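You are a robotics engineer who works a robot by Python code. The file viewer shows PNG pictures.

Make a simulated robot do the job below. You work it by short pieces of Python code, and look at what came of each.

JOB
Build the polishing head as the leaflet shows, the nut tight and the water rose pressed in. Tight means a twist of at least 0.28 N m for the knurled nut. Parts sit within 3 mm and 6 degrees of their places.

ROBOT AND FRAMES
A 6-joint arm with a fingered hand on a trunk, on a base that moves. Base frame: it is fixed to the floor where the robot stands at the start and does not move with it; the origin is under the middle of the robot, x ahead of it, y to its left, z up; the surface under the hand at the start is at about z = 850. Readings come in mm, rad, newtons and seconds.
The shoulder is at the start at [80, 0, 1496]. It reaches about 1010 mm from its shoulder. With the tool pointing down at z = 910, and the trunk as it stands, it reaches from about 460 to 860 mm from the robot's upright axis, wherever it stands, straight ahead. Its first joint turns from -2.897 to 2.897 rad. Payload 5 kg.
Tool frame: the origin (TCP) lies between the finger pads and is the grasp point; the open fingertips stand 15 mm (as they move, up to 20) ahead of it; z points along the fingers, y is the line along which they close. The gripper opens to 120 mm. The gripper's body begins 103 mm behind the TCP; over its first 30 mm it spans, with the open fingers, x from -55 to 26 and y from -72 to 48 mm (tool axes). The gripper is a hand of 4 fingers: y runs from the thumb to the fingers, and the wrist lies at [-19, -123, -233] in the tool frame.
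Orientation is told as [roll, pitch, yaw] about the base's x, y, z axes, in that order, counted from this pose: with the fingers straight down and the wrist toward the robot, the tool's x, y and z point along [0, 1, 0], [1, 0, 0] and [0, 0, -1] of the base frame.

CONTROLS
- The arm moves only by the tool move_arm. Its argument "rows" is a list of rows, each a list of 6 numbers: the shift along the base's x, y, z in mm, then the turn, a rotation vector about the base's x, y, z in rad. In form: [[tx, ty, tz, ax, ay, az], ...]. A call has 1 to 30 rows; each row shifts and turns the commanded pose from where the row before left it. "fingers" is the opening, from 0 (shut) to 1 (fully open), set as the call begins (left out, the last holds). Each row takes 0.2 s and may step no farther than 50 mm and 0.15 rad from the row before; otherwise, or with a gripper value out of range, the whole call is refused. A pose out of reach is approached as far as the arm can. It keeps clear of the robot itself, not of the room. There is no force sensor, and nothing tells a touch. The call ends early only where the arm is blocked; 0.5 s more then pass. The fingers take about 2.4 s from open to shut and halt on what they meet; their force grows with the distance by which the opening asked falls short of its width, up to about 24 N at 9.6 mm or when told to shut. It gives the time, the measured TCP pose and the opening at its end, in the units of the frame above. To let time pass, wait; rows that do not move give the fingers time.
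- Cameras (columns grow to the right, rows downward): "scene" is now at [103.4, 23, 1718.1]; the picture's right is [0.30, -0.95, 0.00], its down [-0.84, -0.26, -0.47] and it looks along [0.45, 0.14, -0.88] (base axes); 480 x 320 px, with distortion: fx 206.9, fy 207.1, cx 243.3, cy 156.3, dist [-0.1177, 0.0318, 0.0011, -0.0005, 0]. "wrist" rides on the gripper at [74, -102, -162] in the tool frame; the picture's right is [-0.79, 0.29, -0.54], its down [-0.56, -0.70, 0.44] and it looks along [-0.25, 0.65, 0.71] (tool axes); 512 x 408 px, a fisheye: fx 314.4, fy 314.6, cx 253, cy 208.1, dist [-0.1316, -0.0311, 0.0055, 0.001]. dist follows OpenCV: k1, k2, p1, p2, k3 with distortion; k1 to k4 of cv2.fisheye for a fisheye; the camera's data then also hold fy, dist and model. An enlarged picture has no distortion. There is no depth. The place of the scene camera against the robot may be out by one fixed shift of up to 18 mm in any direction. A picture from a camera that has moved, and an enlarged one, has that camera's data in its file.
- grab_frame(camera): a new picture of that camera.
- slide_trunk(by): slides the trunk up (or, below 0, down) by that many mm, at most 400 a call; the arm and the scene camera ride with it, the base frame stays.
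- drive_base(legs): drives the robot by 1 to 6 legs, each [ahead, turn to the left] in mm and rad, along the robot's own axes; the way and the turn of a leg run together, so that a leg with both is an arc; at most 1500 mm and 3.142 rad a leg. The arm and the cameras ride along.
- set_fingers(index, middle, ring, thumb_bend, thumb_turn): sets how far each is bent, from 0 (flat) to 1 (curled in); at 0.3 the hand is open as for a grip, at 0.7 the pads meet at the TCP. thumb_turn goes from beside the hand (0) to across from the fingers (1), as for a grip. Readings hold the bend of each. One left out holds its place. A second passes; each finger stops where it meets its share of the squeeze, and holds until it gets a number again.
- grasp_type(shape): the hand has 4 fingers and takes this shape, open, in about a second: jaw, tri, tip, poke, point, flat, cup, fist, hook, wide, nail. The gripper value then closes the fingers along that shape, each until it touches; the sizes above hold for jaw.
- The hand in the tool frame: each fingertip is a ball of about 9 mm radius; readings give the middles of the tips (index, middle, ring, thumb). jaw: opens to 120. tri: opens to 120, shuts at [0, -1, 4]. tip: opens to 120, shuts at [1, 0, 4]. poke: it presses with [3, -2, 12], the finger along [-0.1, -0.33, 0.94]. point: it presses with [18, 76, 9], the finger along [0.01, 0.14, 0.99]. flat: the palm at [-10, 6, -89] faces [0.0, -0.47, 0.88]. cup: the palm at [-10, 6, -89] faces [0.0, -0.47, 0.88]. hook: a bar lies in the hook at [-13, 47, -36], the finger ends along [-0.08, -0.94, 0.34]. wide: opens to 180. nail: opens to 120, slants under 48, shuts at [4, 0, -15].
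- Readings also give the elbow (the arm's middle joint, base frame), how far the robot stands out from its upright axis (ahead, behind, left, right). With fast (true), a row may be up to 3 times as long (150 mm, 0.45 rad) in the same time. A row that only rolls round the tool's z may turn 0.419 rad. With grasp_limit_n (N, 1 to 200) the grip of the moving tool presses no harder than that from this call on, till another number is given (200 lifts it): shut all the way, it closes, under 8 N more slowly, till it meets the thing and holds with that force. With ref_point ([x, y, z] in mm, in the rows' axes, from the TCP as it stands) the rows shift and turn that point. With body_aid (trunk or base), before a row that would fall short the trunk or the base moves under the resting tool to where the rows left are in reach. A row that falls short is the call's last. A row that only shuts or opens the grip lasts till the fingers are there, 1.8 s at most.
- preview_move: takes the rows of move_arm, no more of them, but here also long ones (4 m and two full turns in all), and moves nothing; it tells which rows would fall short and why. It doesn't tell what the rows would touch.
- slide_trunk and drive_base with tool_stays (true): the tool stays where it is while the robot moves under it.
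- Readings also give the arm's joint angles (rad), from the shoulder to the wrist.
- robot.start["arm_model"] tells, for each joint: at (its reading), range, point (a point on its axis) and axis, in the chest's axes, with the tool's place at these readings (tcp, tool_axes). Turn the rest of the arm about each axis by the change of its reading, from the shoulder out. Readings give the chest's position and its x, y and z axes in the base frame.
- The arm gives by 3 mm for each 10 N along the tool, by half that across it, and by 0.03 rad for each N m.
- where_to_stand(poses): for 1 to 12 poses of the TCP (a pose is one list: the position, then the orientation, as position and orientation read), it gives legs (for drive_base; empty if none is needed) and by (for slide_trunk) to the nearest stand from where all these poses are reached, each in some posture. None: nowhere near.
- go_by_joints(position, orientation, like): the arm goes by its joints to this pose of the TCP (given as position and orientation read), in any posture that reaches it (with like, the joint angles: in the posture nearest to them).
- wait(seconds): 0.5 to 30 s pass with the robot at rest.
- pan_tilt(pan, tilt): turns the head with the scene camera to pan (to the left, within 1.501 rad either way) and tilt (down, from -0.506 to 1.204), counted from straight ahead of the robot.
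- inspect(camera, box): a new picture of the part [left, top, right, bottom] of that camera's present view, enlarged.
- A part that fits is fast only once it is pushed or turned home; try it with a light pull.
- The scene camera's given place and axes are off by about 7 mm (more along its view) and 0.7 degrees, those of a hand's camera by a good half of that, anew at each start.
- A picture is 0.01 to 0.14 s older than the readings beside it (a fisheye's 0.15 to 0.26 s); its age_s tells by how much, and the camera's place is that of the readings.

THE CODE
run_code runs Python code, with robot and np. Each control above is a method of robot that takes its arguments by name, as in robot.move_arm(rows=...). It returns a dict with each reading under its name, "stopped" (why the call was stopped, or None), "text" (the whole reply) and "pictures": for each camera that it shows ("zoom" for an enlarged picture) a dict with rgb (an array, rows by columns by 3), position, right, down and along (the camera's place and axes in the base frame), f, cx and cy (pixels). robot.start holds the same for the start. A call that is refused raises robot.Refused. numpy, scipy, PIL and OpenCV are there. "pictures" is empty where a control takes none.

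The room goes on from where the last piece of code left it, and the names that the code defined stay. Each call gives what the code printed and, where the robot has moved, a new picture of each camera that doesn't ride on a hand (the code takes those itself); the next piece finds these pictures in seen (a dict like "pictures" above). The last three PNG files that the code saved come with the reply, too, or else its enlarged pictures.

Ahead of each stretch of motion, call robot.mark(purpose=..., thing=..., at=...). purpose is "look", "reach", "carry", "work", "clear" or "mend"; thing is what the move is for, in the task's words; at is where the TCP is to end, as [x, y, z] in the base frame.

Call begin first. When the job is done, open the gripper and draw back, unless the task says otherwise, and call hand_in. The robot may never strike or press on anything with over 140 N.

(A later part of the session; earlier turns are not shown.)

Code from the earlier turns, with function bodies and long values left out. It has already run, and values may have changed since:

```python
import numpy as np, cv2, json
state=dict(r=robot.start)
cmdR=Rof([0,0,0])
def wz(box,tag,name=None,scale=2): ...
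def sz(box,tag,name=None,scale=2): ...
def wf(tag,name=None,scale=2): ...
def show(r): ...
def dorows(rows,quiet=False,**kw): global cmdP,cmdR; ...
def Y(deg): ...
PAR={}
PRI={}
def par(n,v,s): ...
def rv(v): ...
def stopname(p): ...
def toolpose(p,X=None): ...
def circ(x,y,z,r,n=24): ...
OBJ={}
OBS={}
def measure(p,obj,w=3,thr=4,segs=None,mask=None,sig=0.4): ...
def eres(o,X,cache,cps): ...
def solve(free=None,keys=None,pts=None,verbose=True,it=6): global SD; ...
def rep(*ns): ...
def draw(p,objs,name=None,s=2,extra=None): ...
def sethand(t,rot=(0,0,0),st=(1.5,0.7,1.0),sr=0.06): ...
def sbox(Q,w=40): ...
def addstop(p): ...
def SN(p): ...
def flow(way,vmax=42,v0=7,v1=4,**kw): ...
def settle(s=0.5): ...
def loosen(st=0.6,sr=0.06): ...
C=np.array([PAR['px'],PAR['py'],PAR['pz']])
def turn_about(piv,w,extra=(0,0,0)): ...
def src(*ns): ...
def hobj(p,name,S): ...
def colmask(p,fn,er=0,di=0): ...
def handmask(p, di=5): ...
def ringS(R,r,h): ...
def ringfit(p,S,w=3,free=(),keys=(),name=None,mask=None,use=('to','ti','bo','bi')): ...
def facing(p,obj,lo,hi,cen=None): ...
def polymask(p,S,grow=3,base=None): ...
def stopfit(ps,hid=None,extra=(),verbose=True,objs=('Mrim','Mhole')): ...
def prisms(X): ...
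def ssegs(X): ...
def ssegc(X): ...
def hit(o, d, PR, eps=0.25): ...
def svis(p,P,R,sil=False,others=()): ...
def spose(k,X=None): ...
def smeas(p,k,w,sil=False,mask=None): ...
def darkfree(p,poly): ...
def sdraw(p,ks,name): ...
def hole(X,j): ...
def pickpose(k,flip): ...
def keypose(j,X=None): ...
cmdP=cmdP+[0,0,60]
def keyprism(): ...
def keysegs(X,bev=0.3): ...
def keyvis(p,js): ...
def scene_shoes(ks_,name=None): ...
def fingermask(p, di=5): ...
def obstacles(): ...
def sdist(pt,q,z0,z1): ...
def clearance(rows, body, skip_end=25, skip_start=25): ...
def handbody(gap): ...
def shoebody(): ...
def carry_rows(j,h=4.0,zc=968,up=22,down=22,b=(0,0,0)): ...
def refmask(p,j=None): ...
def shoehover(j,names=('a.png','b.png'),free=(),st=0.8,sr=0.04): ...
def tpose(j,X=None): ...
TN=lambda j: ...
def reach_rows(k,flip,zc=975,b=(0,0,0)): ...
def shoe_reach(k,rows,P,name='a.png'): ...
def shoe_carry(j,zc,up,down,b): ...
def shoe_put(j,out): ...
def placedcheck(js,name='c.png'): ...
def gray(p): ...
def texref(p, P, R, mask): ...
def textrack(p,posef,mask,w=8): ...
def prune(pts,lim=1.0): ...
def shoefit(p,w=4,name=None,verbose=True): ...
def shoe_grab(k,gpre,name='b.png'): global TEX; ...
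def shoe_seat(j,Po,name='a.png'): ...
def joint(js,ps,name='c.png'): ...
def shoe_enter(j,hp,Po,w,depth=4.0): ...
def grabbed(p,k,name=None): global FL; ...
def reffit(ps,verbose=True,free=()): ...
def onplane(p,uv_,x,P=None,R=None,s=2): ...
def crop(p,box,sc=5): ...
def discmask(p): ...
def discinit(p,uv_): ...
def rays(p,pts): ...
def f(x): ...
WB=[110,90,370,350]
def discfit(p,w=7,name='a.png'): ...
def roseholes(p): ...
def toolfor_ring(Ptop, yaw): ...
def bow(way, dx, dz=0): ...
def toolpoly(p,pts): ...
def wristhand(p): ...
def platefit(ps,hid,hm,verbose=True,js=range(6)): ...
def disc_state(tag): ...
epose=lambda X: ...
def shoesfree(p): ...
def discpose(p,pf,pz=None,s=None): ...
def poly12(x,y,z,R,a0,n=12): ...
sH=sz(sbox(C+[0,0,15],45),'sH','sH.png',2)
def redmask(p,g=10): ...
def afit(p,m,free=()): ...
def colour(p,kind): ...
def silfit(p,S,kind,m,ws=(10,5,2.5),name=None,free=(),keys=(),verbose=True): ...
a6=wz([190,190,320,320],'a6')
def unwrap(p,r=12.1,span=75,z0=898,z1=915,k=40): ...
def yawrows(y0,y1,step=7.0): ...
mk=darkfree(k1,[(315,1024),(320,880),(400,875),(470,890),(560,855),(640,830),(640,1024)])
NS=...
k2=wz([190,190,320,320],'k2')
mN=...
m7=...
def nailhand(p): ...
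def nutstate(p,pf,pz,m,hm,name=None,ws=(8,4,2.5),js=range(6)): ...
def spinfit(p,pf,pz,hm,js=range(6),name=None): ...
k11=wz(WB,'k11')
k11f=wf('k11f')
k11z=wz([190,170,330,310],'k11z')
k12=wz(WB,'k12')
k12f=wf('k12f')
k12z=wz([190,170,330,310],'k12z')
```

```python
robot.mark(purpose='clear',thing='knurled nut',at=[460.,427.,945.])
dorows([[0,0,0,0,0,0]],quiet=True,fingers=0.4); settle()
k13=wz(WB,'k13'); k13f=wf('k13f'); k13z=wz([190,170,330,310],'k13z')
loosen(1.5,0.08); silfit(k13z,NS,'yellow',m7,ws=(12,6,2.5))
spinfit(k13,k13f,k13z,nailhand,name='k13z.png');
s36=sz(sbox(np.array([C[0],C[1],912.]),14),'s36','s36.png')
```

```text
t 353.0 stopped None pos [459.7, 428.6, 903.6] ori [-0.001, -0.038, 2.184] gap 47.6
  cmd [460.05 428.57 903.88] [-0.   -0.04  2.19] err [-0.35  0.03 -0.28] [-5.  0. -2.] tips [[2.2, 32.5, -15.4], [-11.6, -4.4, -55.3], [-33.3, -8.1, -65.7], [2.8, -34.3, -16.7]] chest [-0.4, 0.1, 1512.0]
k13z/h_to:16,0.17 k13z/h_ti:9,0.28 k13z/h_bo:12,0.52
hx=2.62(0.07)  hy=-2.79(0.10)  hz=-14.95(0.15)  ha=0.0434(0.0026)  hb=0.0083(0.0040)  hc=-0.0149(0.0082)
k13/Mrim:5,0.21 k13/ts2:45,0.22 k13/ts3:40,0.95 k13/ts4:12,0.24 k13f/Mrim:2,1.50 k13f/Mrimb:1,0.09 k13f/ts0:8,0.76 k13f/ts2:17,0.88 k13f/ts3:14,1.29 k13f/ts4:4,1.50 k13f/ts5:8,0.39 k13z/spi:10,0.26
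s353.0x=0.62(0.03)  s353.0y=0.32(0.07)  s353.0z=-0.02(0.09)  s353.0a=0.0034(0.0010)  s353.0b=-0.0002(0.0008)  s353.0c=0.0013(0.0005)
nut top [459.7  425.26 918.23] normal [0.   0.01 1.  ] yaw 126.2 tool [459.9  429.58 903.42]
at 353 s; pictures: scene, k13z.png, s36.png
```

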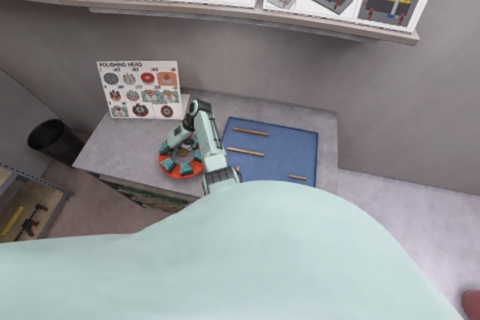

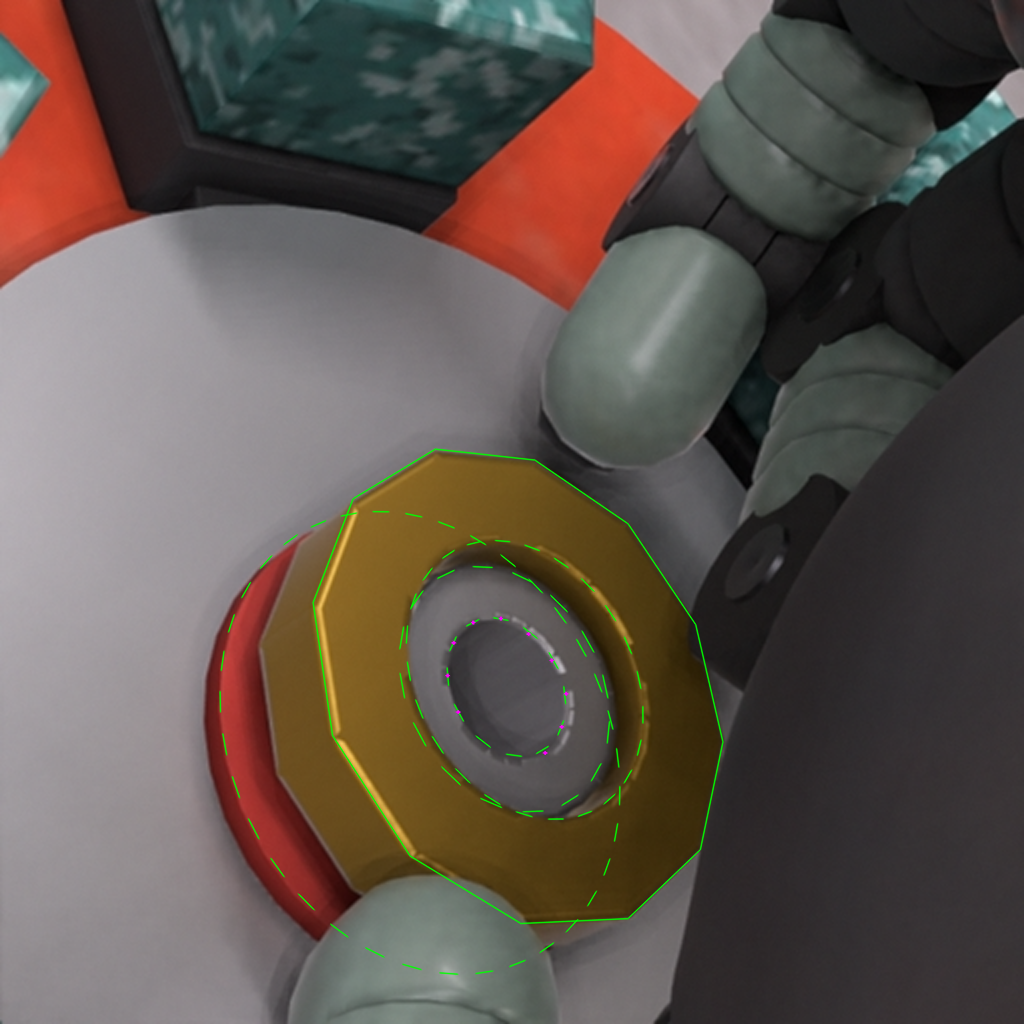

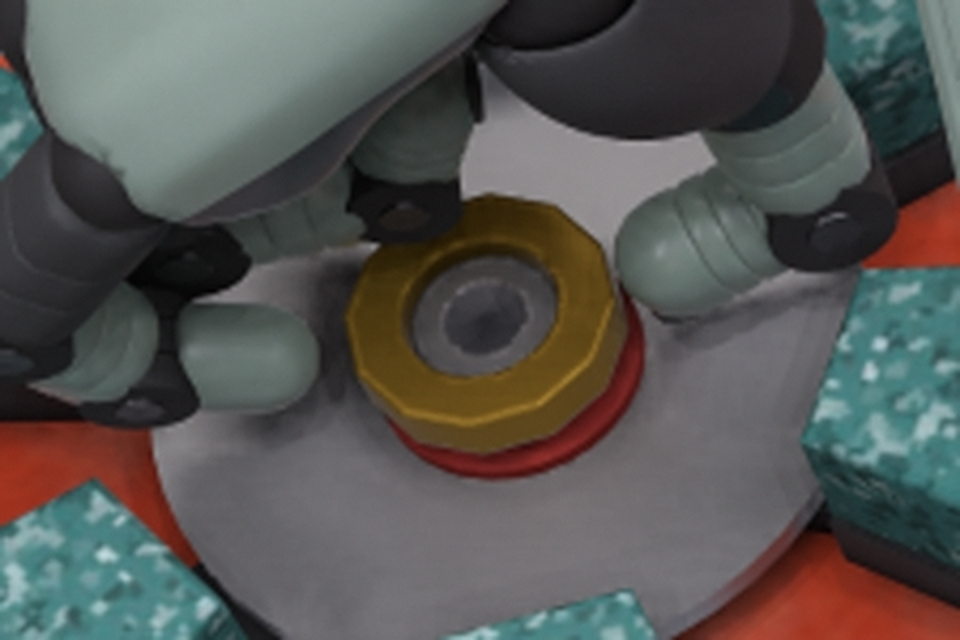

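```python
for nm,p,uv,xs in (('open idx hub',a6,(533,65),(20,21,22,23)),('open idx rim low',a6,(487,125),(20,21,22)),('open idx rim back',a6,(515,50),(20,21,22)),
                 ('shut idx hub',k2,(490,145),(20,21,22,23)),('shut idx rim low',k2,(444,205),(20,21,22)),('shut idx rim back',k2,(480,100),(20,21,22)),
                 ('shut thumb hub',k2,(358,945),(10,11,12,13)),('shut thumb rim',k2,(300,990),(10,11,12))):
    print(nm,[np.round(onplane(p,uv,x),1).tolist() for x in xs])
for i in range(6):
    W=OBJ['ts%d'%i](PAR).reshape(-1,3); W=W[W[:,2]>922]; r=np.linalg.norm((W-C)[:,:2],axis=1); k=np.argsort(r)[:1]; 
    U=np.unique(np.round(W,1),axis=0); rr=np.linalg.norm((U-C)[:,:2],axis=1); U=U[np.argsort(rr)[:2]]; print(i,np.round(np.sort(rr)[:2],1),'mid %.1f'%np.linalg.norm((U.mean(0)-C)[:2]),U[:,2])
```

```text
open idx hub [[20.0, 46.7, -8.5], [21.0, 43.9, -11.4], [22.0, 41.0, -14.3], [23.0, 38.2, -17.3]]
open idx rim low [[20.0, 42.1, -2.9], [21.0, 39.4, -5.9], [22.0, 36.6, -8.9]]
open idx rim back [[20.0, 53.6, -1.7], [21.0, 50.6, -4.7], [22.0, 47.7, -7.8]]
shut idx hub [[20.0, 36.0, -8.2], [21.0, 33.4, -11.1], [22.0, 30.7, -14.1], [23.0, 28.1, -17.0]]
shut idx rim low [[20.0, 31.4, -2.7], [21.0, 28.9, -5.8], [22.0, 26.3, -8.8]]
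shut idx rim back [[20.0, 47.5, -0.0], [21.0, 44.6, -3.1], [22.0, 41.8, -6.2]]
shut thumb hub [[10.0, -41.1, -19.3], [11.0, -42.1, -21.5], [12.0, -43.1, -23.8], [13.0, -44.0, -26.1]]
shut thumb rim [[10.0, -43.2, -12.4], [11.0, -44.1, -14.8], [12.0, -45.0, -17.2]]
0 [63.3 63.3] mid 63.1 [926.1 926.2]
1 [63.4 63.4] mid 63.2 [924.9 924.9]
2 [62.7 62.9] mid 62.6 [925.9 925.9]
3 [63.2 63.2] mid 62.9 [925.1 925. ]
4 [62.7 62.9] mid 62.6 [925.9 925.9]
5 [62.8 62.8] mid 62.6 [926.3 926.3]
at 353 s; pictures: none, as the robot has not moved
```

```python
BI=np.array([0.2,1.2,-0.5]); HC=np.array([-0.25,-1.0,0])   # true minus commanded; nut centre in the tool frame
def onaxis(yaw,z): return np.array([C[0],C[1],z])-Y(yaw)@HC-BI
Y1=126.2
u=np.array([np.cos(np.radians(Y1)),np.sin(np.radians(Y1)),0])
flow([(cmdP-1.8*u+[0,0,3],cmdR),(cmdP-2*u+[0,0,14],cmdR),(onaxis(Y1,948),Y(Y1))],v0=4,v1=7,quiet=True)
r=robot.grasp_type(shape='tri'); state['r']=r; show(r)
Pg=onaxis(Y1,921.3)
robot.mark(purpose='reach',thing='knurled nut',at=[float(v) for v in Pg])
d=Pg-cmdP
rows=[[float(v) for v in d*f]+[0,0,0] for f in (0.02,0.03,0.05,0.08,0.14,0.22,0.22,0.15,0.09)]
dorows(rows,quiet=True,fingers=0.45,grasp_limit_n=9); settle()
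k14=wz(WB,'k14'); k14f=wf('k14f'); k14z=wz([190,190,320,320],'k14z')
sethand((-0.2,-1,3.5),(0,0,0),st=(2,2,2),sr=0.05); silfit(k14z,NS,'yellow',mk,ws=(12,6,2.5))
spinfit(k14,k14f,k14z,wristhand,name='k14z.png');
```

```text
t 355.2 stopped None pos [459.8, 427.3, 947.9] ori [0.007, -0.002, 2.209] gap 109.8
  cmd [458.53 425.59 948.5 ] [0.  0.  2.2] err [ 1.27  1.71 -0.6 ] [-3.  7.  6.] tips [[10.5, 66.0, 4.7], [-12.5, 61.7, 4.2], [-33.3, -8.1, -65.7], [1.3, -69.2, 3.0]] chest [-0.4, 0.2, 1512.0]
t 359.5 stopped None pos [459.0, 426.5, 921.0] ori [0.007, -0.002, 2.209] gap 53.8
  cmd [458.53 425.59 921.8 ] [0.  0.  2.2] err [ 0.47  0.91 -0.8 ] [-3.  7.  6.] tips [[11.0, 36.0, 4.3], [-10.7, 36.6, 4.6], [-33.3, -8.1, -65.7], [0.7, -37.1, 3.1]] chest [-0.4, 0.2, 1512.0]
k14z/h_to:22,0.09 k14z/h_ti:9,0.20 k14z/h_bo:15,0.41
hx=0.32(0.07)  hy=-1.08(0.09)  hz=2.45(0.17)  ha=0.0114(0.0027)  hb=-0.0067(0.0031)  hc=-0.0010(0.0069)
k14/Mrim:5,0.14 k14/ts0:14,0.27 k14/ts2:40,0.30 k14/ts3:41,0.64 k14/ts4:12,0.15 k14/ts5:8,0.45 k14f/Mrim:2,1.09 k14f/Mrimb:1,0.92 k14f/ts0:5,0.82 k14f/ts2:22,0.77 k14f/ts3:14,1.36 k14f/ts4:5,0.41 k14f/ts5:5,1.94 k14z/spi:9,0.56
s359.5x=0.75(0.03)  s359.5y=0.49(0.06)  s359.5z=0.25(0.08)  s359.5a=0.0029(0.0010)  s359.5b=-0.0007(0.0007)  s359.5c=-0.0011(0.0005)
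nut top [459.81 424.92 918.76] normal [-0.01  0.    1.  ] yaw 126.5 tool [459.44 425.97 921.21]
at 360 s; pictures: scene, k14z.png
```

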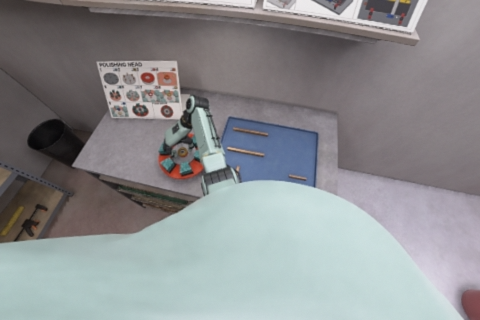

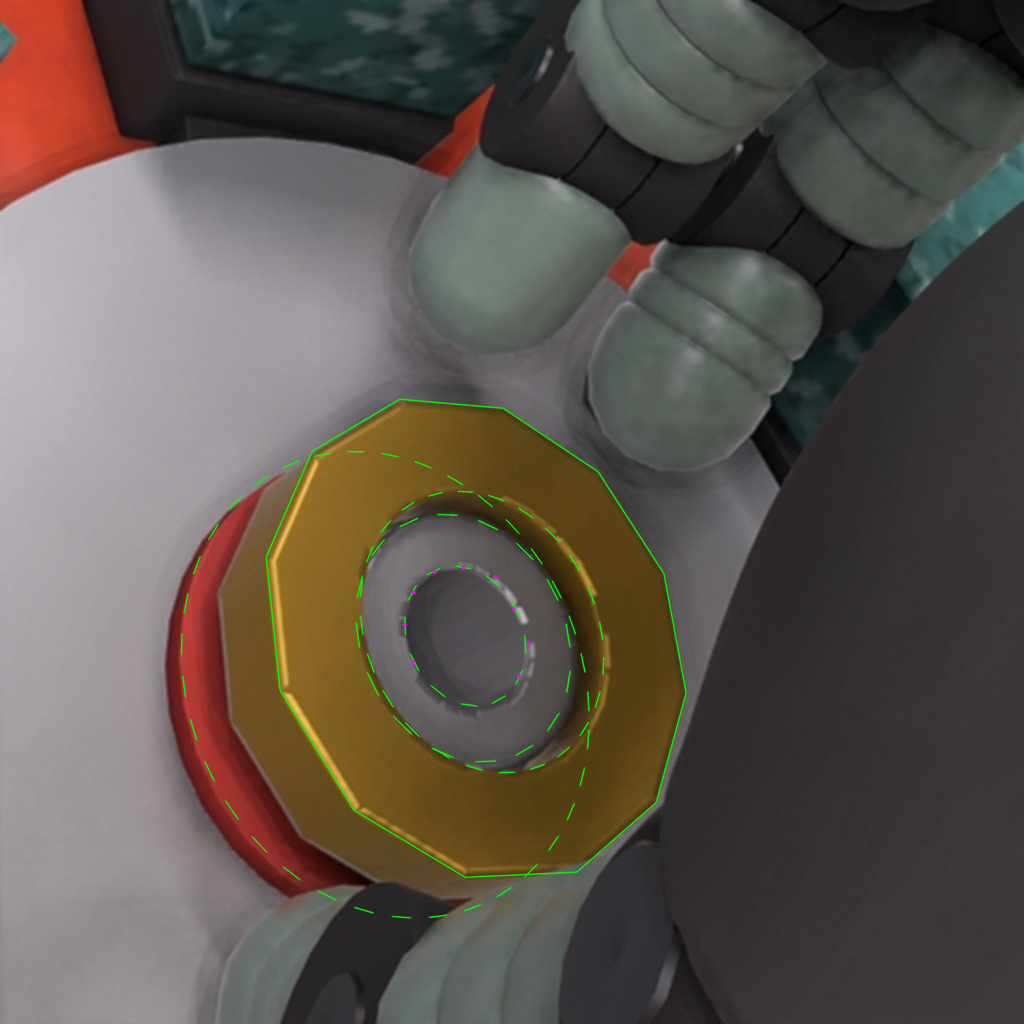

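```python
def yawnow(): return float(np.degrees(np.arctan2(cmdR[1,1],cmdR[0,1])))
def strokerows(y1,z1,step=8.3,zf=None,ease=True,y0=None):
    y0=state.get('yaw',yawnow()) if y0 is None else y0; T=abs(y1-y0)/step; n=int(np.ceil(T+(1.0 if ease else 0))); w=np.ones(n)
    if ease and n>2: w[0]=0.5; w[-1]=0.5
    s=np.cumsum(w)/w.sum(); P=cmdP.copy(); z0=cmdP[2]+BI[2]; y=y0; rows=[]; off=cmdP-onaxis(y0,z0)
    for f in s:
        yn=y0+f*(y1-y0); z=z0+f*(z1-z0)+(zf(f) if zf else 0); Q=onaxis(yn,z)+off*max(0,1-3*f)
        rows.append([float(v) for v in np.r_[Q-P,0,0,np.radians(yn-y)]]); P=Q; y=yn
    state['yaw1']=y1; return rows
for n,v,s in (('Kx',C[0],0.25),('Ky',C[1],0.25),('Kz',917.5,3),('Ka',0,0.03),('Kb',0,0.03),('Kc',0,0.2)): par(n,v,s)
KN=['Kx','Ky','Kz','Ka','Kb','Kc']
def kpose(X): return np.array([X['Kx'],X['Ky'],X['Kz']]), rv([X['Ka'],X['Kb'],0])@rv([0,0,X['Kc']])
for n in NS: OBJ['K'+n]=lambda X,n=n: NS[n]@kpose(X)[1].T+kpose(X)[0]
def nutfit(p,pf,pz,m,yaw,z,name=None,hm=wristhand):
    # nut on the spindle: height from its outline against the spindle's bore, the head's pose from shoes and mat
    addstop(p); par('Kc',np.radians(yaw),0.2); par('Kz',z,3); par('Kx',C[0],0.25); par('Ky',C[1],0.25); par('Ka',0,0.03); par('Kb',0,0.03)
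    k0=platefit([p,pf],[OBJ['Eto'](PAR)],hm,verbose=False); q=colour(pz,'yellow')
    for w in (12,7,4,2.5):
        ks=[]
        for o,lo,hi in (('Kto',-1,-0.1),('Kbo',0.15,1),('Kti',0.3,1)):
            measure(q,o,w=w,mask=m,segs=facing(q,o,lo,hi),thr=15); ks.append((q['i'],o))
        if w<8:
            measure(pz,'spi',w=min(w,4),thr=3,mask=polymask(pz,OBJ['Kti'](PAR),-4)); ks.append((pz['i'],'spi'))
        solve(KN+(SN(p) if w<8 else []),ks+(k0 if w<8 else []),[],verbose=False)
    cache={};cps={}; print('res',[(k[1],len(OBS[k]['seg']),round(float(np.median(np.abs(eres(OBS[k],PAR,cache,cps)))),2)) for k in ks if len(OBS[k]['seg'])])
    if name: draw(pz,['Kto','Kbo','Kti','spi'],name,2)
    for k in ks+k0: OBS.pop(k,None)
    P,R=toolpose(pz); ty=np.degrees(np.arctan2(R[1,1],R[0,1]))
    print('nut xy',np.round([PAR['Kx']-C[0],PAR['Ky']-C[1]],2),'top %.2f tilt %.1f %.1f yaw %.1f | tool yaw %.1f'%(PAR['Kz'],np.degrees(PAR['Ka']),np.degrees(PAR['Kb']),np.degrees(PAR['Kc']),ty),'nut in tool',np.round(R.T@(kpose(PAR)[0]-P),2),'true-cmd',np.round(P-p['cmdP'],2),'stop yaw corr %.2f'%np.degrees(PAR[stopname(p)+'c']))
nutfit(k14,k14f,k14z,mk,126.2,917.5)
state['yaw']=Y1
robot.mark(purpose='work',thing='knurled nut',at=[float(C[0]),float(C[1]),919.])
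dorows([[0,0,0,0,0,0]],quiet=True,fingers=0.0,grasp_limit_n=9)
rows=strokerows(Y1-60,920.2,step=7); dorows(rows,quiet=True); state['yaw']=state['yaw1']; settle()
k15=wz(WB,'k15','k15.png'); k15f=wf('k15f'); k15z=wz([190,190,320,320],'k15z')
nutfit(k15,k15f,k15z,mN,state['yaw'],917.0,'k15z.png')
```

```text
res [('Kto', 22, 0.08), ('Kbo', 15, 0.49), ('Kti', 9, 0.31), ('spi', 8, 0.5)]
nut xy [ 0.24 -0.85] top 918.36 tilt -0.0 -0.4 yaw 126.5 | tool yaw 126.5 nut in tool [ 0.21 -0.9   2.75] true-cmd [ 0.89  0.53 -0.69] stop yaw corr -0.05
t 363.8 stopped None pos [459.0, 426.8, 921.2] ori [0.005, -0.002, 1.158] gap 34.5
  cmd [459.49 425.95 920.7 ] [0.   0.   1.16] err [-0.49  0.85  0.5 ] [4. 4. 3.] tips [[10.9, 24.8, 4.5], [-12.3, 26.4, 3.8], [-33.0, -5.3, -77.3], [0.3, -31.3, 2.8]] chest [-0.9, 1.1, 1510.7]
res [('Kto', 7, 0.06), ('Kbo', 12, 0.21), ('Kti', 9, 0.46), ('spi', 11, 0.4)]
nut xy [-0.75 -0.47] top 918.38 tilt -0.1 0.2 yaw 67.1 | tool yaw 66.2 nut in tool [ 0.07 -1.23  2.87] true-cmd [-0.16  0.79  0.56] stop yaw corr -0.17
at 364 s; pictures: scene, k15.png, k15z.png
```

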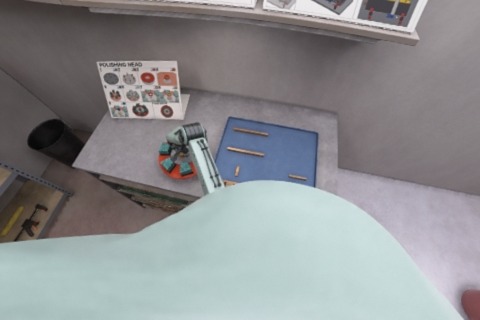

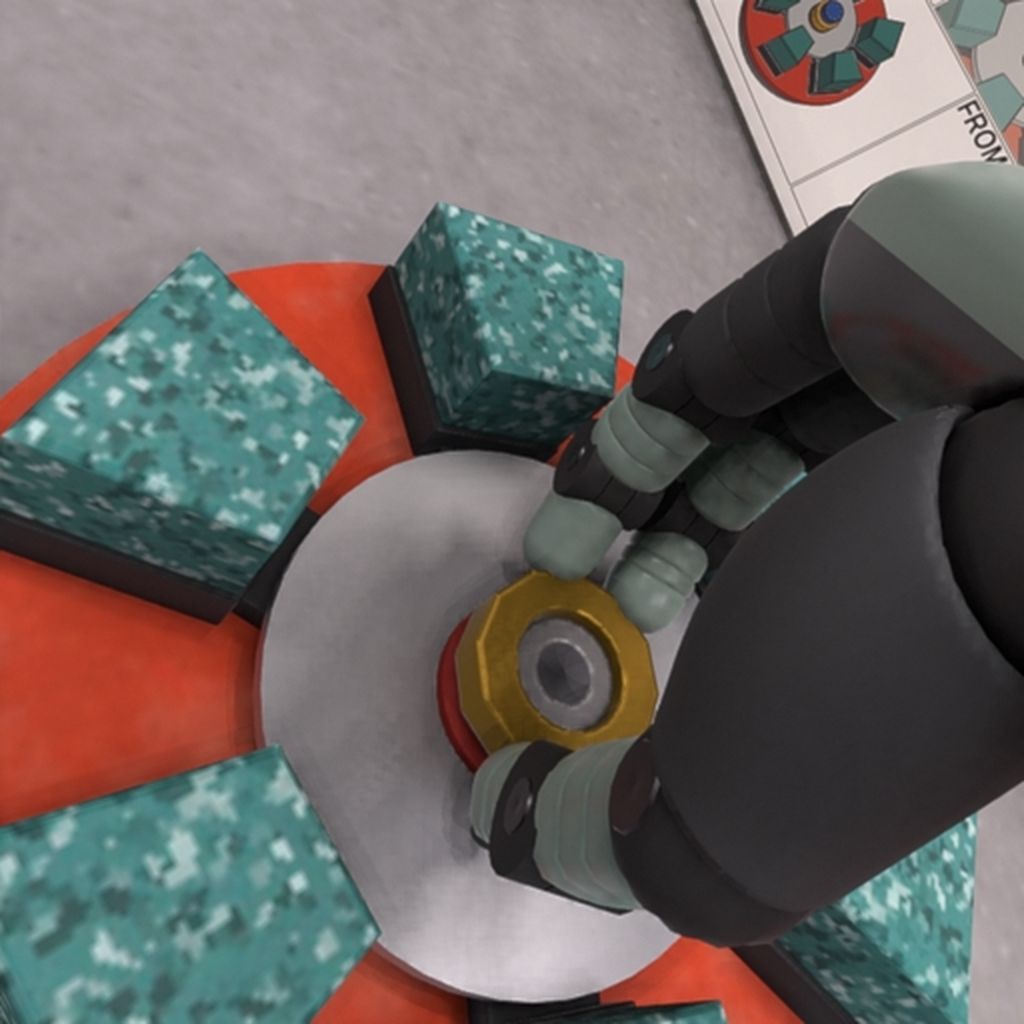

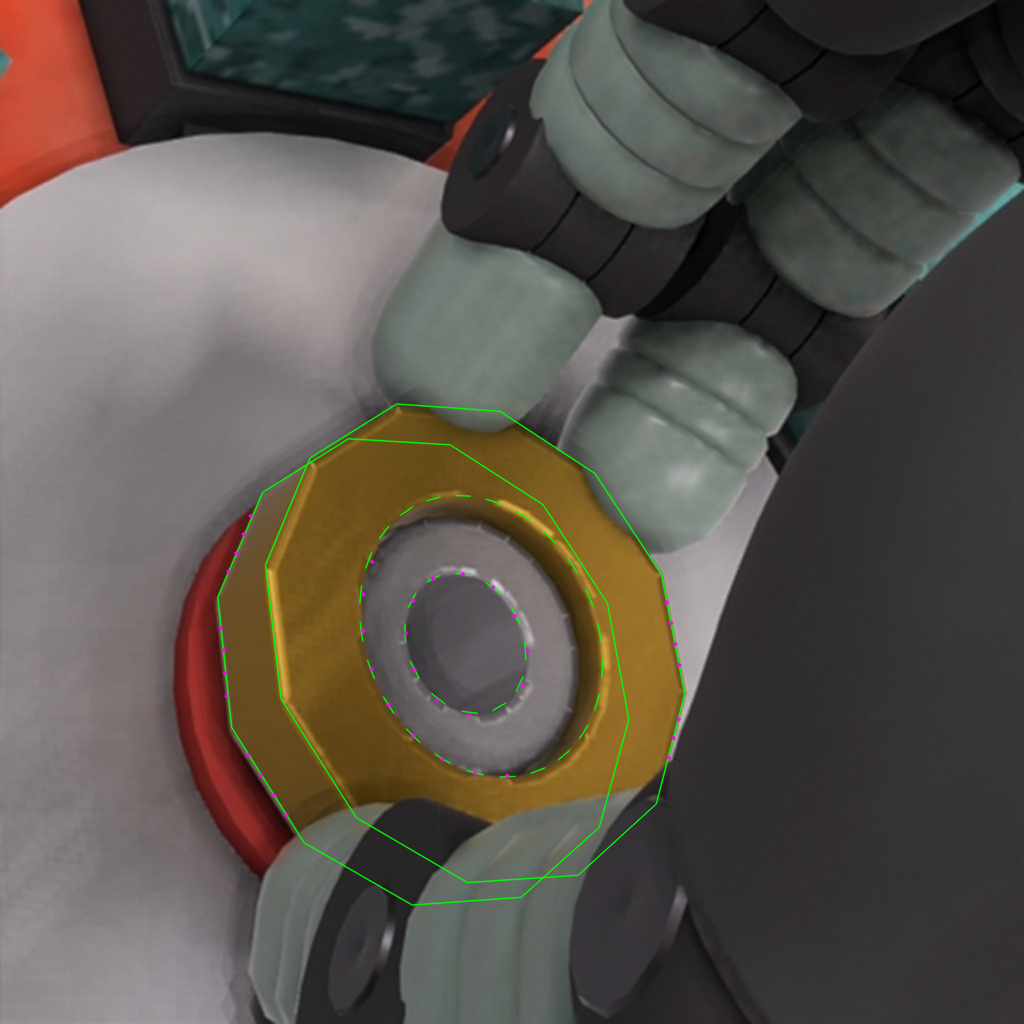

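```python
rows=strokerows(-68.8,919.3); print(robot.preview_move(rows=rows)['text']); dorows(rows,quiet=True); state['yaw']=state['yaw1']; settle()
k16=wz(WB,'k16'); k16f=wf('k16f'); k16z=wz([190,190,320,320],'k16z')
nutfit(k16,k16f,k16z,mN,state['yaw'],917.0,'k16z.png'); print('centred top %.2f'%(PAR['Kz']-np.hypot(PAR['Kx']-C[0],PAR['Ky']-C[1])/0.78))
```

```text
every row is in reach
fingertips at the last pose, as now bent (base frame): [[479.0, 406.0, 914.0], [458.0, 397.0, 915.0], [427.0, 418.0, 997.0], [449.0, 454.0, 916.0]]
t 368.3 stopped None pos [459.3, 425.3, 920.6] ori [0.004, -0.002, -1.205] gap 35.4
  cmd [459.91 424.09 919.8 ] [ 0.   0.  -1.2] err [-0.61  1.21  0.8 ] [-0. -4. -4.] tips [[11.5, 24.5, 5.1], [-10.4, 24.8, 4.3], [-33.0, -5.3, -77.3], [0.3, -31.3, 2.8]] chest [-1.0, 1.1, 1510.7]
res [('Kto', 7, 0.1), ('Kbo', 12, 0.23), ('Kti', 8, 0.18), ('spi', 10, 1.24)]
nut xy [0.45 0.53] top 917.14 tilt -0.1 -0.4 yaw -67.4 | tool yaw -69.2 nut in tool [ 0.04 -1.33  2.84] true-cmd [0.47 1.32 0.18] stop yaw corr -0.13
centred top 916.25
at 368 s; pictures: scene, k16z.png
```

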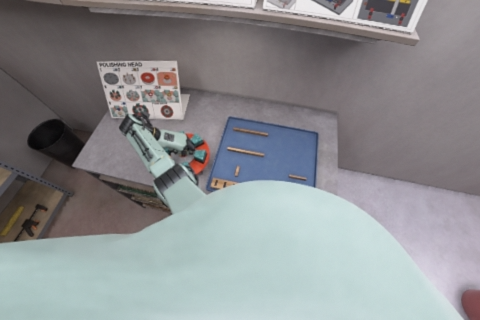

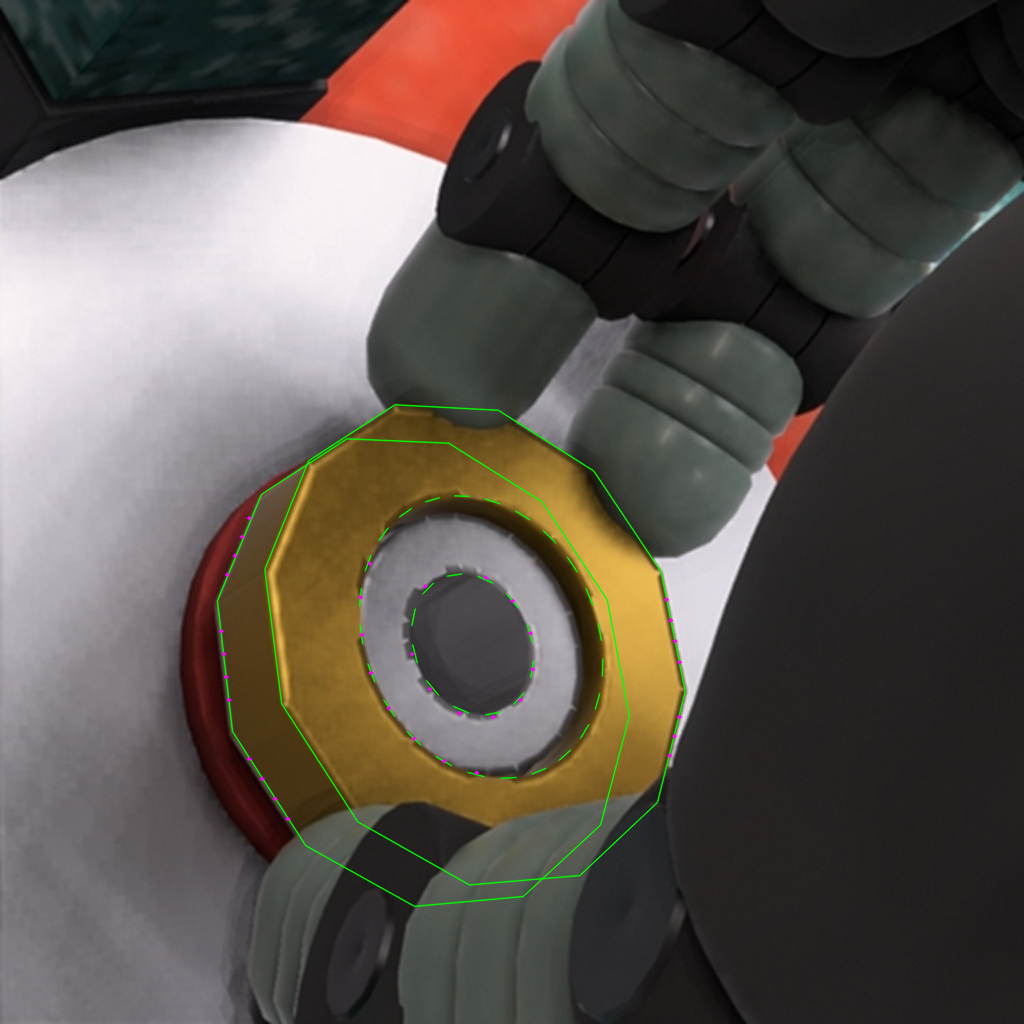

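```python
def ctop(): return PAR['Kz']-np.hypot(PAR['Kx']-C[0],PAR['Ky']-C[1])/0.78
def look(tag,z,name=None):
    settle(); p=wz(WB,tag); pf=wf(tag+'f'); pz=wz([190,190,320,320],tag+'z')
    nutfit(p,pf,pz,mN,state['yaw'],z,name); print('centred top %.2f'%ctop()); return p,pf,pz
def back(y1,z1,op=0.48):
    dorows([[0]*6],quiet=True,fingers=op)
    rows=strokerows(y1,z1,step=16,zf=lambda f:3*np.sin(np.pi*f)); r=dorows(rows,quiet=True,fast=True); state['yaw']=state['yaw1']; return r
def screw(y1,z1,F=9):
    dorows([[0]*6],quiet=True,fingers=0.0,grasp_limit_n=F)
    rows=strokerows(y1,z1); r=dorows(rows,quiet=True); state['yaw']=state['yaw1']; return r
print(robot.preview_move(rows=strokerows(142.6,919.3))['text'])
r=back(142.6,919.3); show(r)
k17=wz([190,190,320,320],'k17','k17.png')
```

```text
every row is in reach
fingertips at the last pose, as now bent (base frame): [[432.0, 432.0, 914.0], [445.0, 450.0, 915.0], [483.0, 450.0, 997.0], [483.0, 408.0, 916.0]]
t 373.8 stopped None pos [457.2, 426.4, 917.6] ori [0.002, -0.004, 2.49] gap 58.0
  cmd [458.37 425.34 919.8 ] [0.   0.   2.49] err [-1.17  1.06 -2.2 ] [1. 4. 1.] tips [[11.1, 38.7, 4.4], [-10.3, 37.8, 3.6], [-32.6, -7.5, -65.7], [-0.3, -38.4, 3.9]] chest [-0.7, 1.0, 1510.7]
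at 374 s; pictures: scene, k17.png
```

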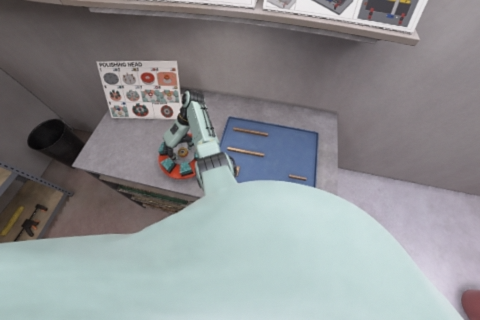

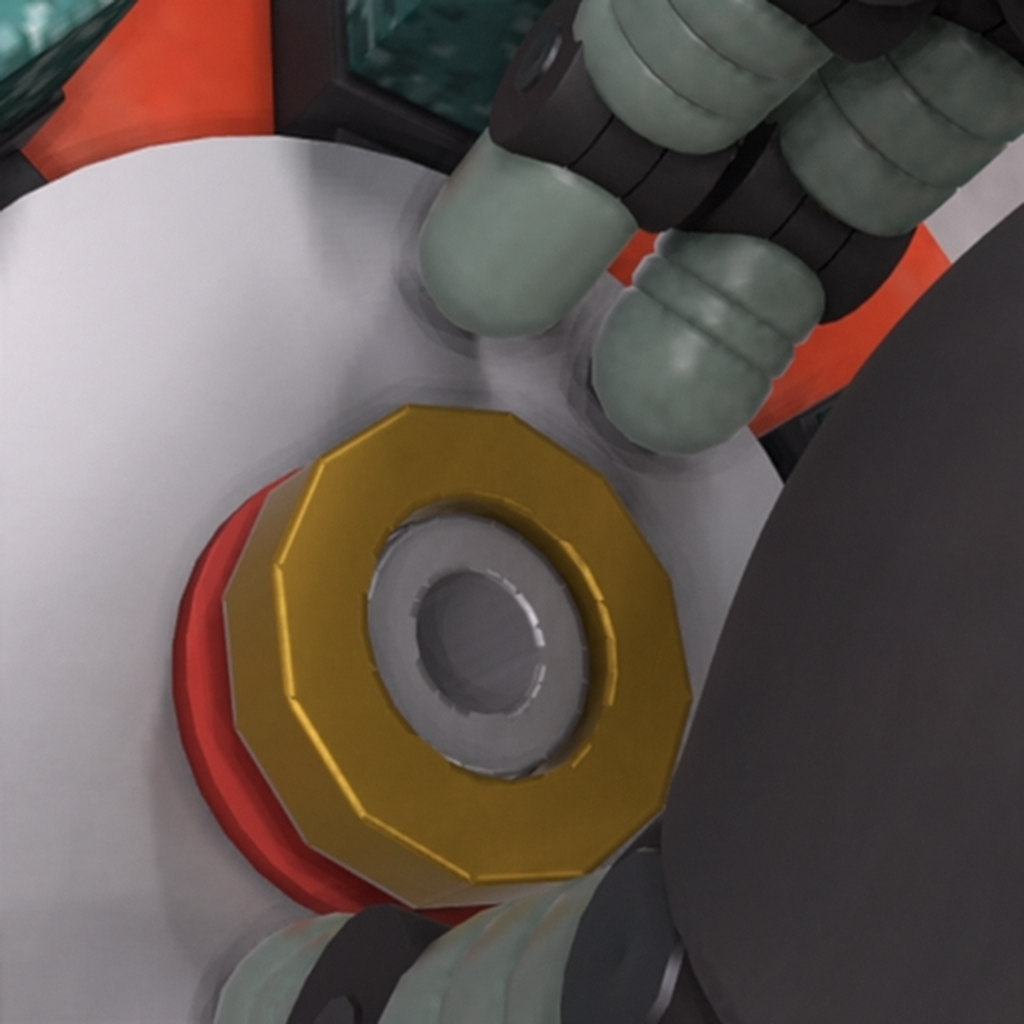

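```python
print(robot.preview_move(rows=strokerows(-82.4,918.3))['text'])
screw(-82.4,918.3); k18,k18f,k18z=look('k18',915.5,'k18z.png')
```

```text
every row is in reach
fingertips at the last pose, as now bent (base frame): [[475.0, 390.0, 914.0], [453.0, 387.0, 915.0], [425.0, 429.0, 985.0], [454.0, 465.0, 915.0]]
t 382.2 stopped None pos [459.0, 426.0, 918.1] ori [0.003, 0.0, -1.439] gap 33.5
  cmd [459.7  423.97 918.8 ] [ 0.    0.   -1.44] err [-0.7   2.03 -0.7 ] [ 0. -3. -1.] tips [[11.2, 25.2, 5.0], [-12.3, 24.9, 5.2], [-32.5, -4.4, -77.1], [0.6, -29.2, 3.7]] chest [0.9, 0.6, 1511.4]
res [('Kto', 7, 0.13), ('Kbo', 12, 0.11), ('Kti', 8, 0.21), ('spi', 3, 1.93)]
nut xy [-1.06  0.36] top 916.98 tilt 0.1 -0.8 yaw -81.0 | tool yaw -82.5 nut in tool [ 0.39 -1.78  2.08] true-cmd [-1.41  0.71  0.26] stop yaw corr -0.06
centred top 915.54
at 382 s; pictures: scene, k18z.png
```

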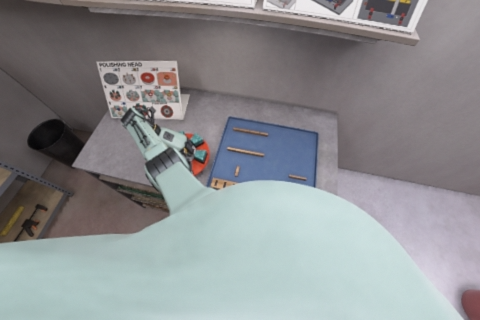

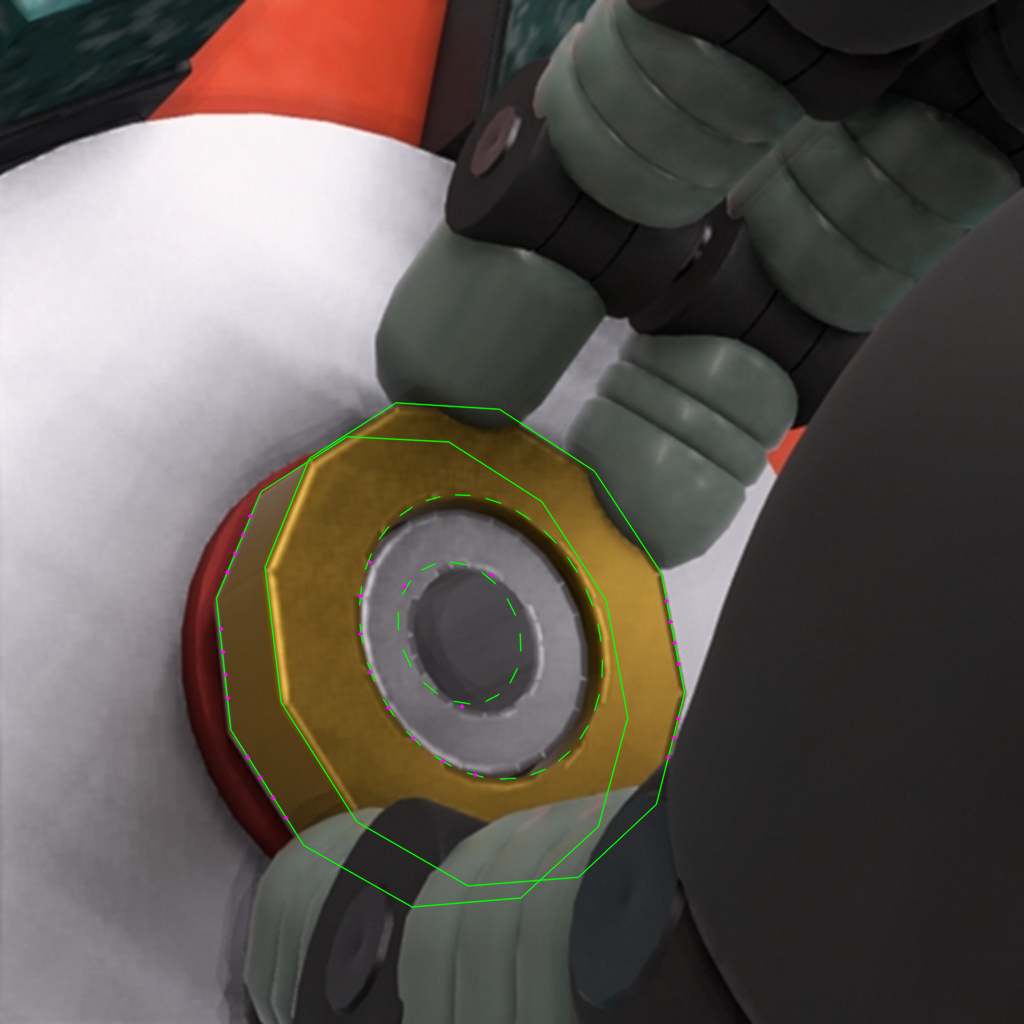

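```python
draw(k18,['Mrim','Eto','spi']+['ts%d'%i for i in range(6)],'k18.png',2)
rep(*SN(k18))
s37=sz(sbox(C+[0,0,15],45),'s37'); draw(s37,['Mrim']+['ts%d'%i for i in (0,3,4,5)],'s37.png',2)
draw(sH,['Mrim']+['ts%d'%i for i in (0,3,4,5)],'sH.png',2);
```

```text
s382.2x=-0.69(0.06)  s382.2y=-0.63(0.12)  s382.2z=0.37(0.16)  s382.2a=0.0010(0.0010)  s382.2b=-0.0037(0.0013)  s382.2c=-0.0010(0.0008)
at 382 s; pictures: k18.png, s37.png, sH.png
```

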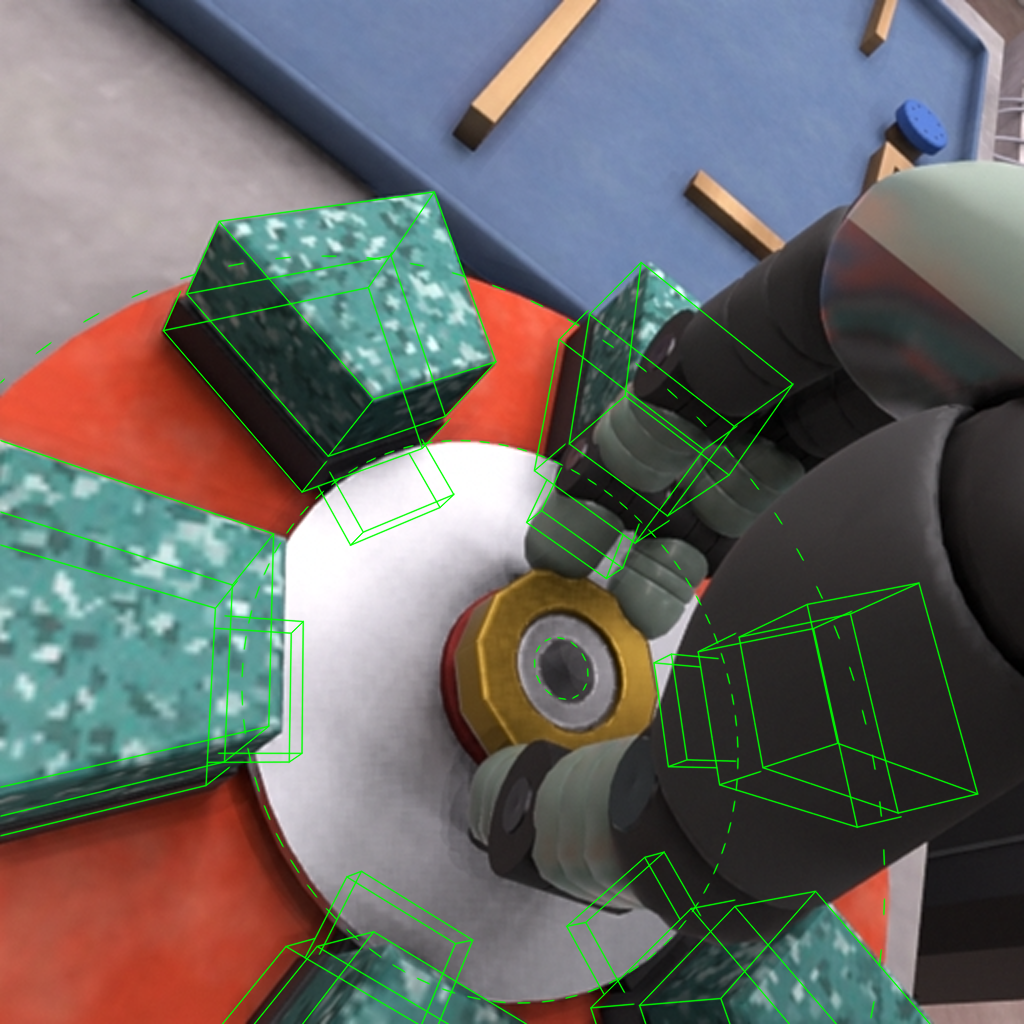

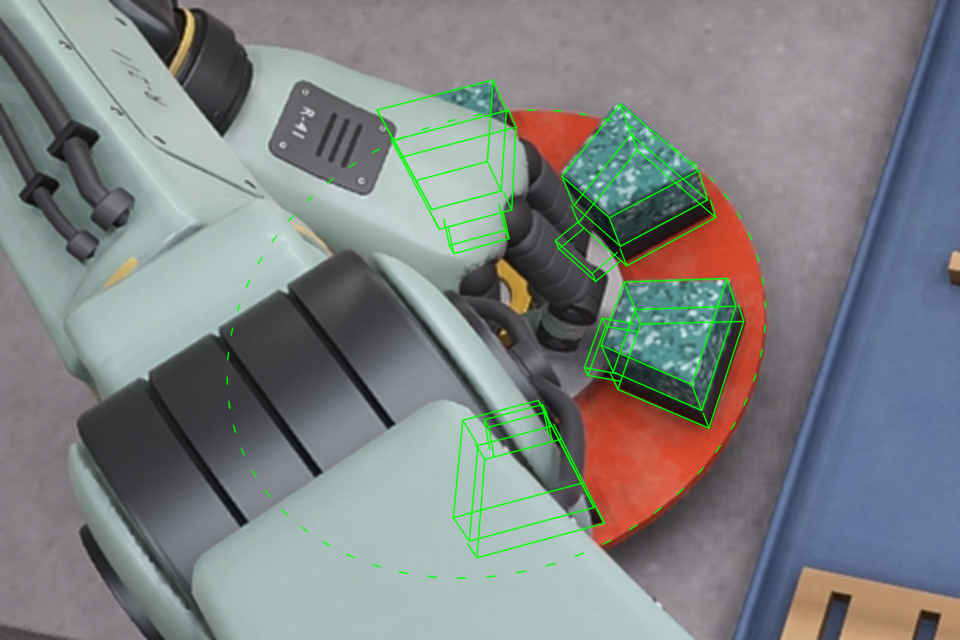

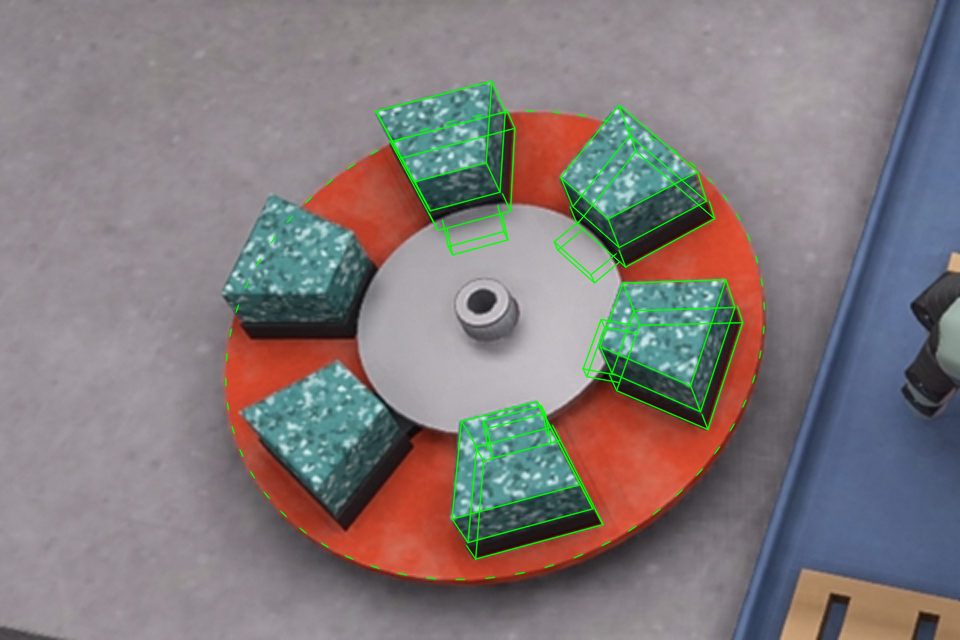

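```python
OBJ['spr']=lambda X: circ(C[0],C[1],913.4,11.65,24)
def greyimg(p):
    im=cv2.GaussianBlur(p['rgb'],(0,0),0.6).astype(float); q=dict(p); q.pop('sm',None); q['rgb']=np.repeat(np.clip(im[...,2]*1.5,0,255).astype(np.uint8)[...,None],3,2); return q
def nutz(pz,m,yaw,z,name=None):
    addstop(pz)
    for n in SN(pz): PAR[n]=0.
    for n in SN(pz)[:3]: PRI[n]=(0,1.0)
    par('Kc',np.radians(yaw),0.2); par('Kz',z,3); par('Kx',C[0],0.03); par('Ky',C[1],0.03); par('Ka',0,0.005); par('Kb',0,0.005)
    q=colour(pz,'yellow'); g=greyimg(pz)
    for w in (14,8,5,3,2.5):
        ks=[]
        for o,lo,hi in (('Kto',-1,-0.1),('Kbo',0.15,1)):
            measure(q,o,w=w,mask=m,segs=facing(q,o,lo,hi),thr=15); ks.append((q['i'],o))
        if w<9:
            measure(g,'spr',w=w,thr=4,segs=facing(g,'spr',-1,-0.15)); measure(g,'spi',w=w,thr=3); ks+=[(g['i'],'spr'),(g['i'],'spi')]
        solve((['Kz','Kc','Ka','Kb'] if w<9 else ['Kc'])+SN(pz)[:3],ks,[],verbose=False)
    if name: draw(pz,['Kto','Kbo','spr','spi'],name,2)
    cache={};cps={}; res=[(len(OBS[k]['seg']),round(float(np.median(np.abs(eres(OBS[k],PAR,cache,cps)))),2)) for k in ks if len(OBS[k]['seg'])]
    for k in ks: OBS.pop(k,None)
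    P,R=toolpose(pz); ty=np.degrees(np.arctan2(R[1,1],R[0,1]))
    print(pz['tag'],'top %.2f yaw %.1f tool yaw %.1f'%(PAR['Kz'],np.degrees(PAR['Kc']),ty),'in tool',np.round(R.T@(kpose(PAR)[0]-P),1),res)
nutz(k14z,mk,126.2,917.2); nutz(k15z,mN,66.2,917); nutz(k16z,mN,-68.8,916.3); nutz(k17,mk,142.6,916.3); nutz(k18z,mN,-82.4,915.3,'k18z.png')
```

```text
k14z top 916.99 yaw 126.6 tool yaw 126.5 in tool [ 0.3 -1.1  2.6] [(22, 0.08), (15, 0.24), (11, 0.35), (10, 0.94)]
k15z top 917.17 yaw 67.2 tool yaw 66.3 in tool [ 0.1 -1.4  2.8] [(7, 0.07), (12, 0.31), (11, 0.47), (10, 0.45)]
k16z top 917.03 yaw -67.1 tool yaw -69.0 in tool [ 0.3 -1.6  2.3] [(7, 0.08), (12, 0.28), (11, 0.39), (8, 1.13)]
k17 top 916.28 yaw 143.1 tool yaw 142.6 in tool [ 0.2 -2.1  1.2] [(21, 0.09), (14, 0.1), (11, 0.58), (11, 0.74)]
k18z top 915.69 yaw -81.1 tool yaw -82.4 in tool [ 0.3 -1.5  2.6] [(7, 0.15), (12, 0.3), (11, 0.44), (9, 0.45)]
at 382 s; pictures: k18z.png
```

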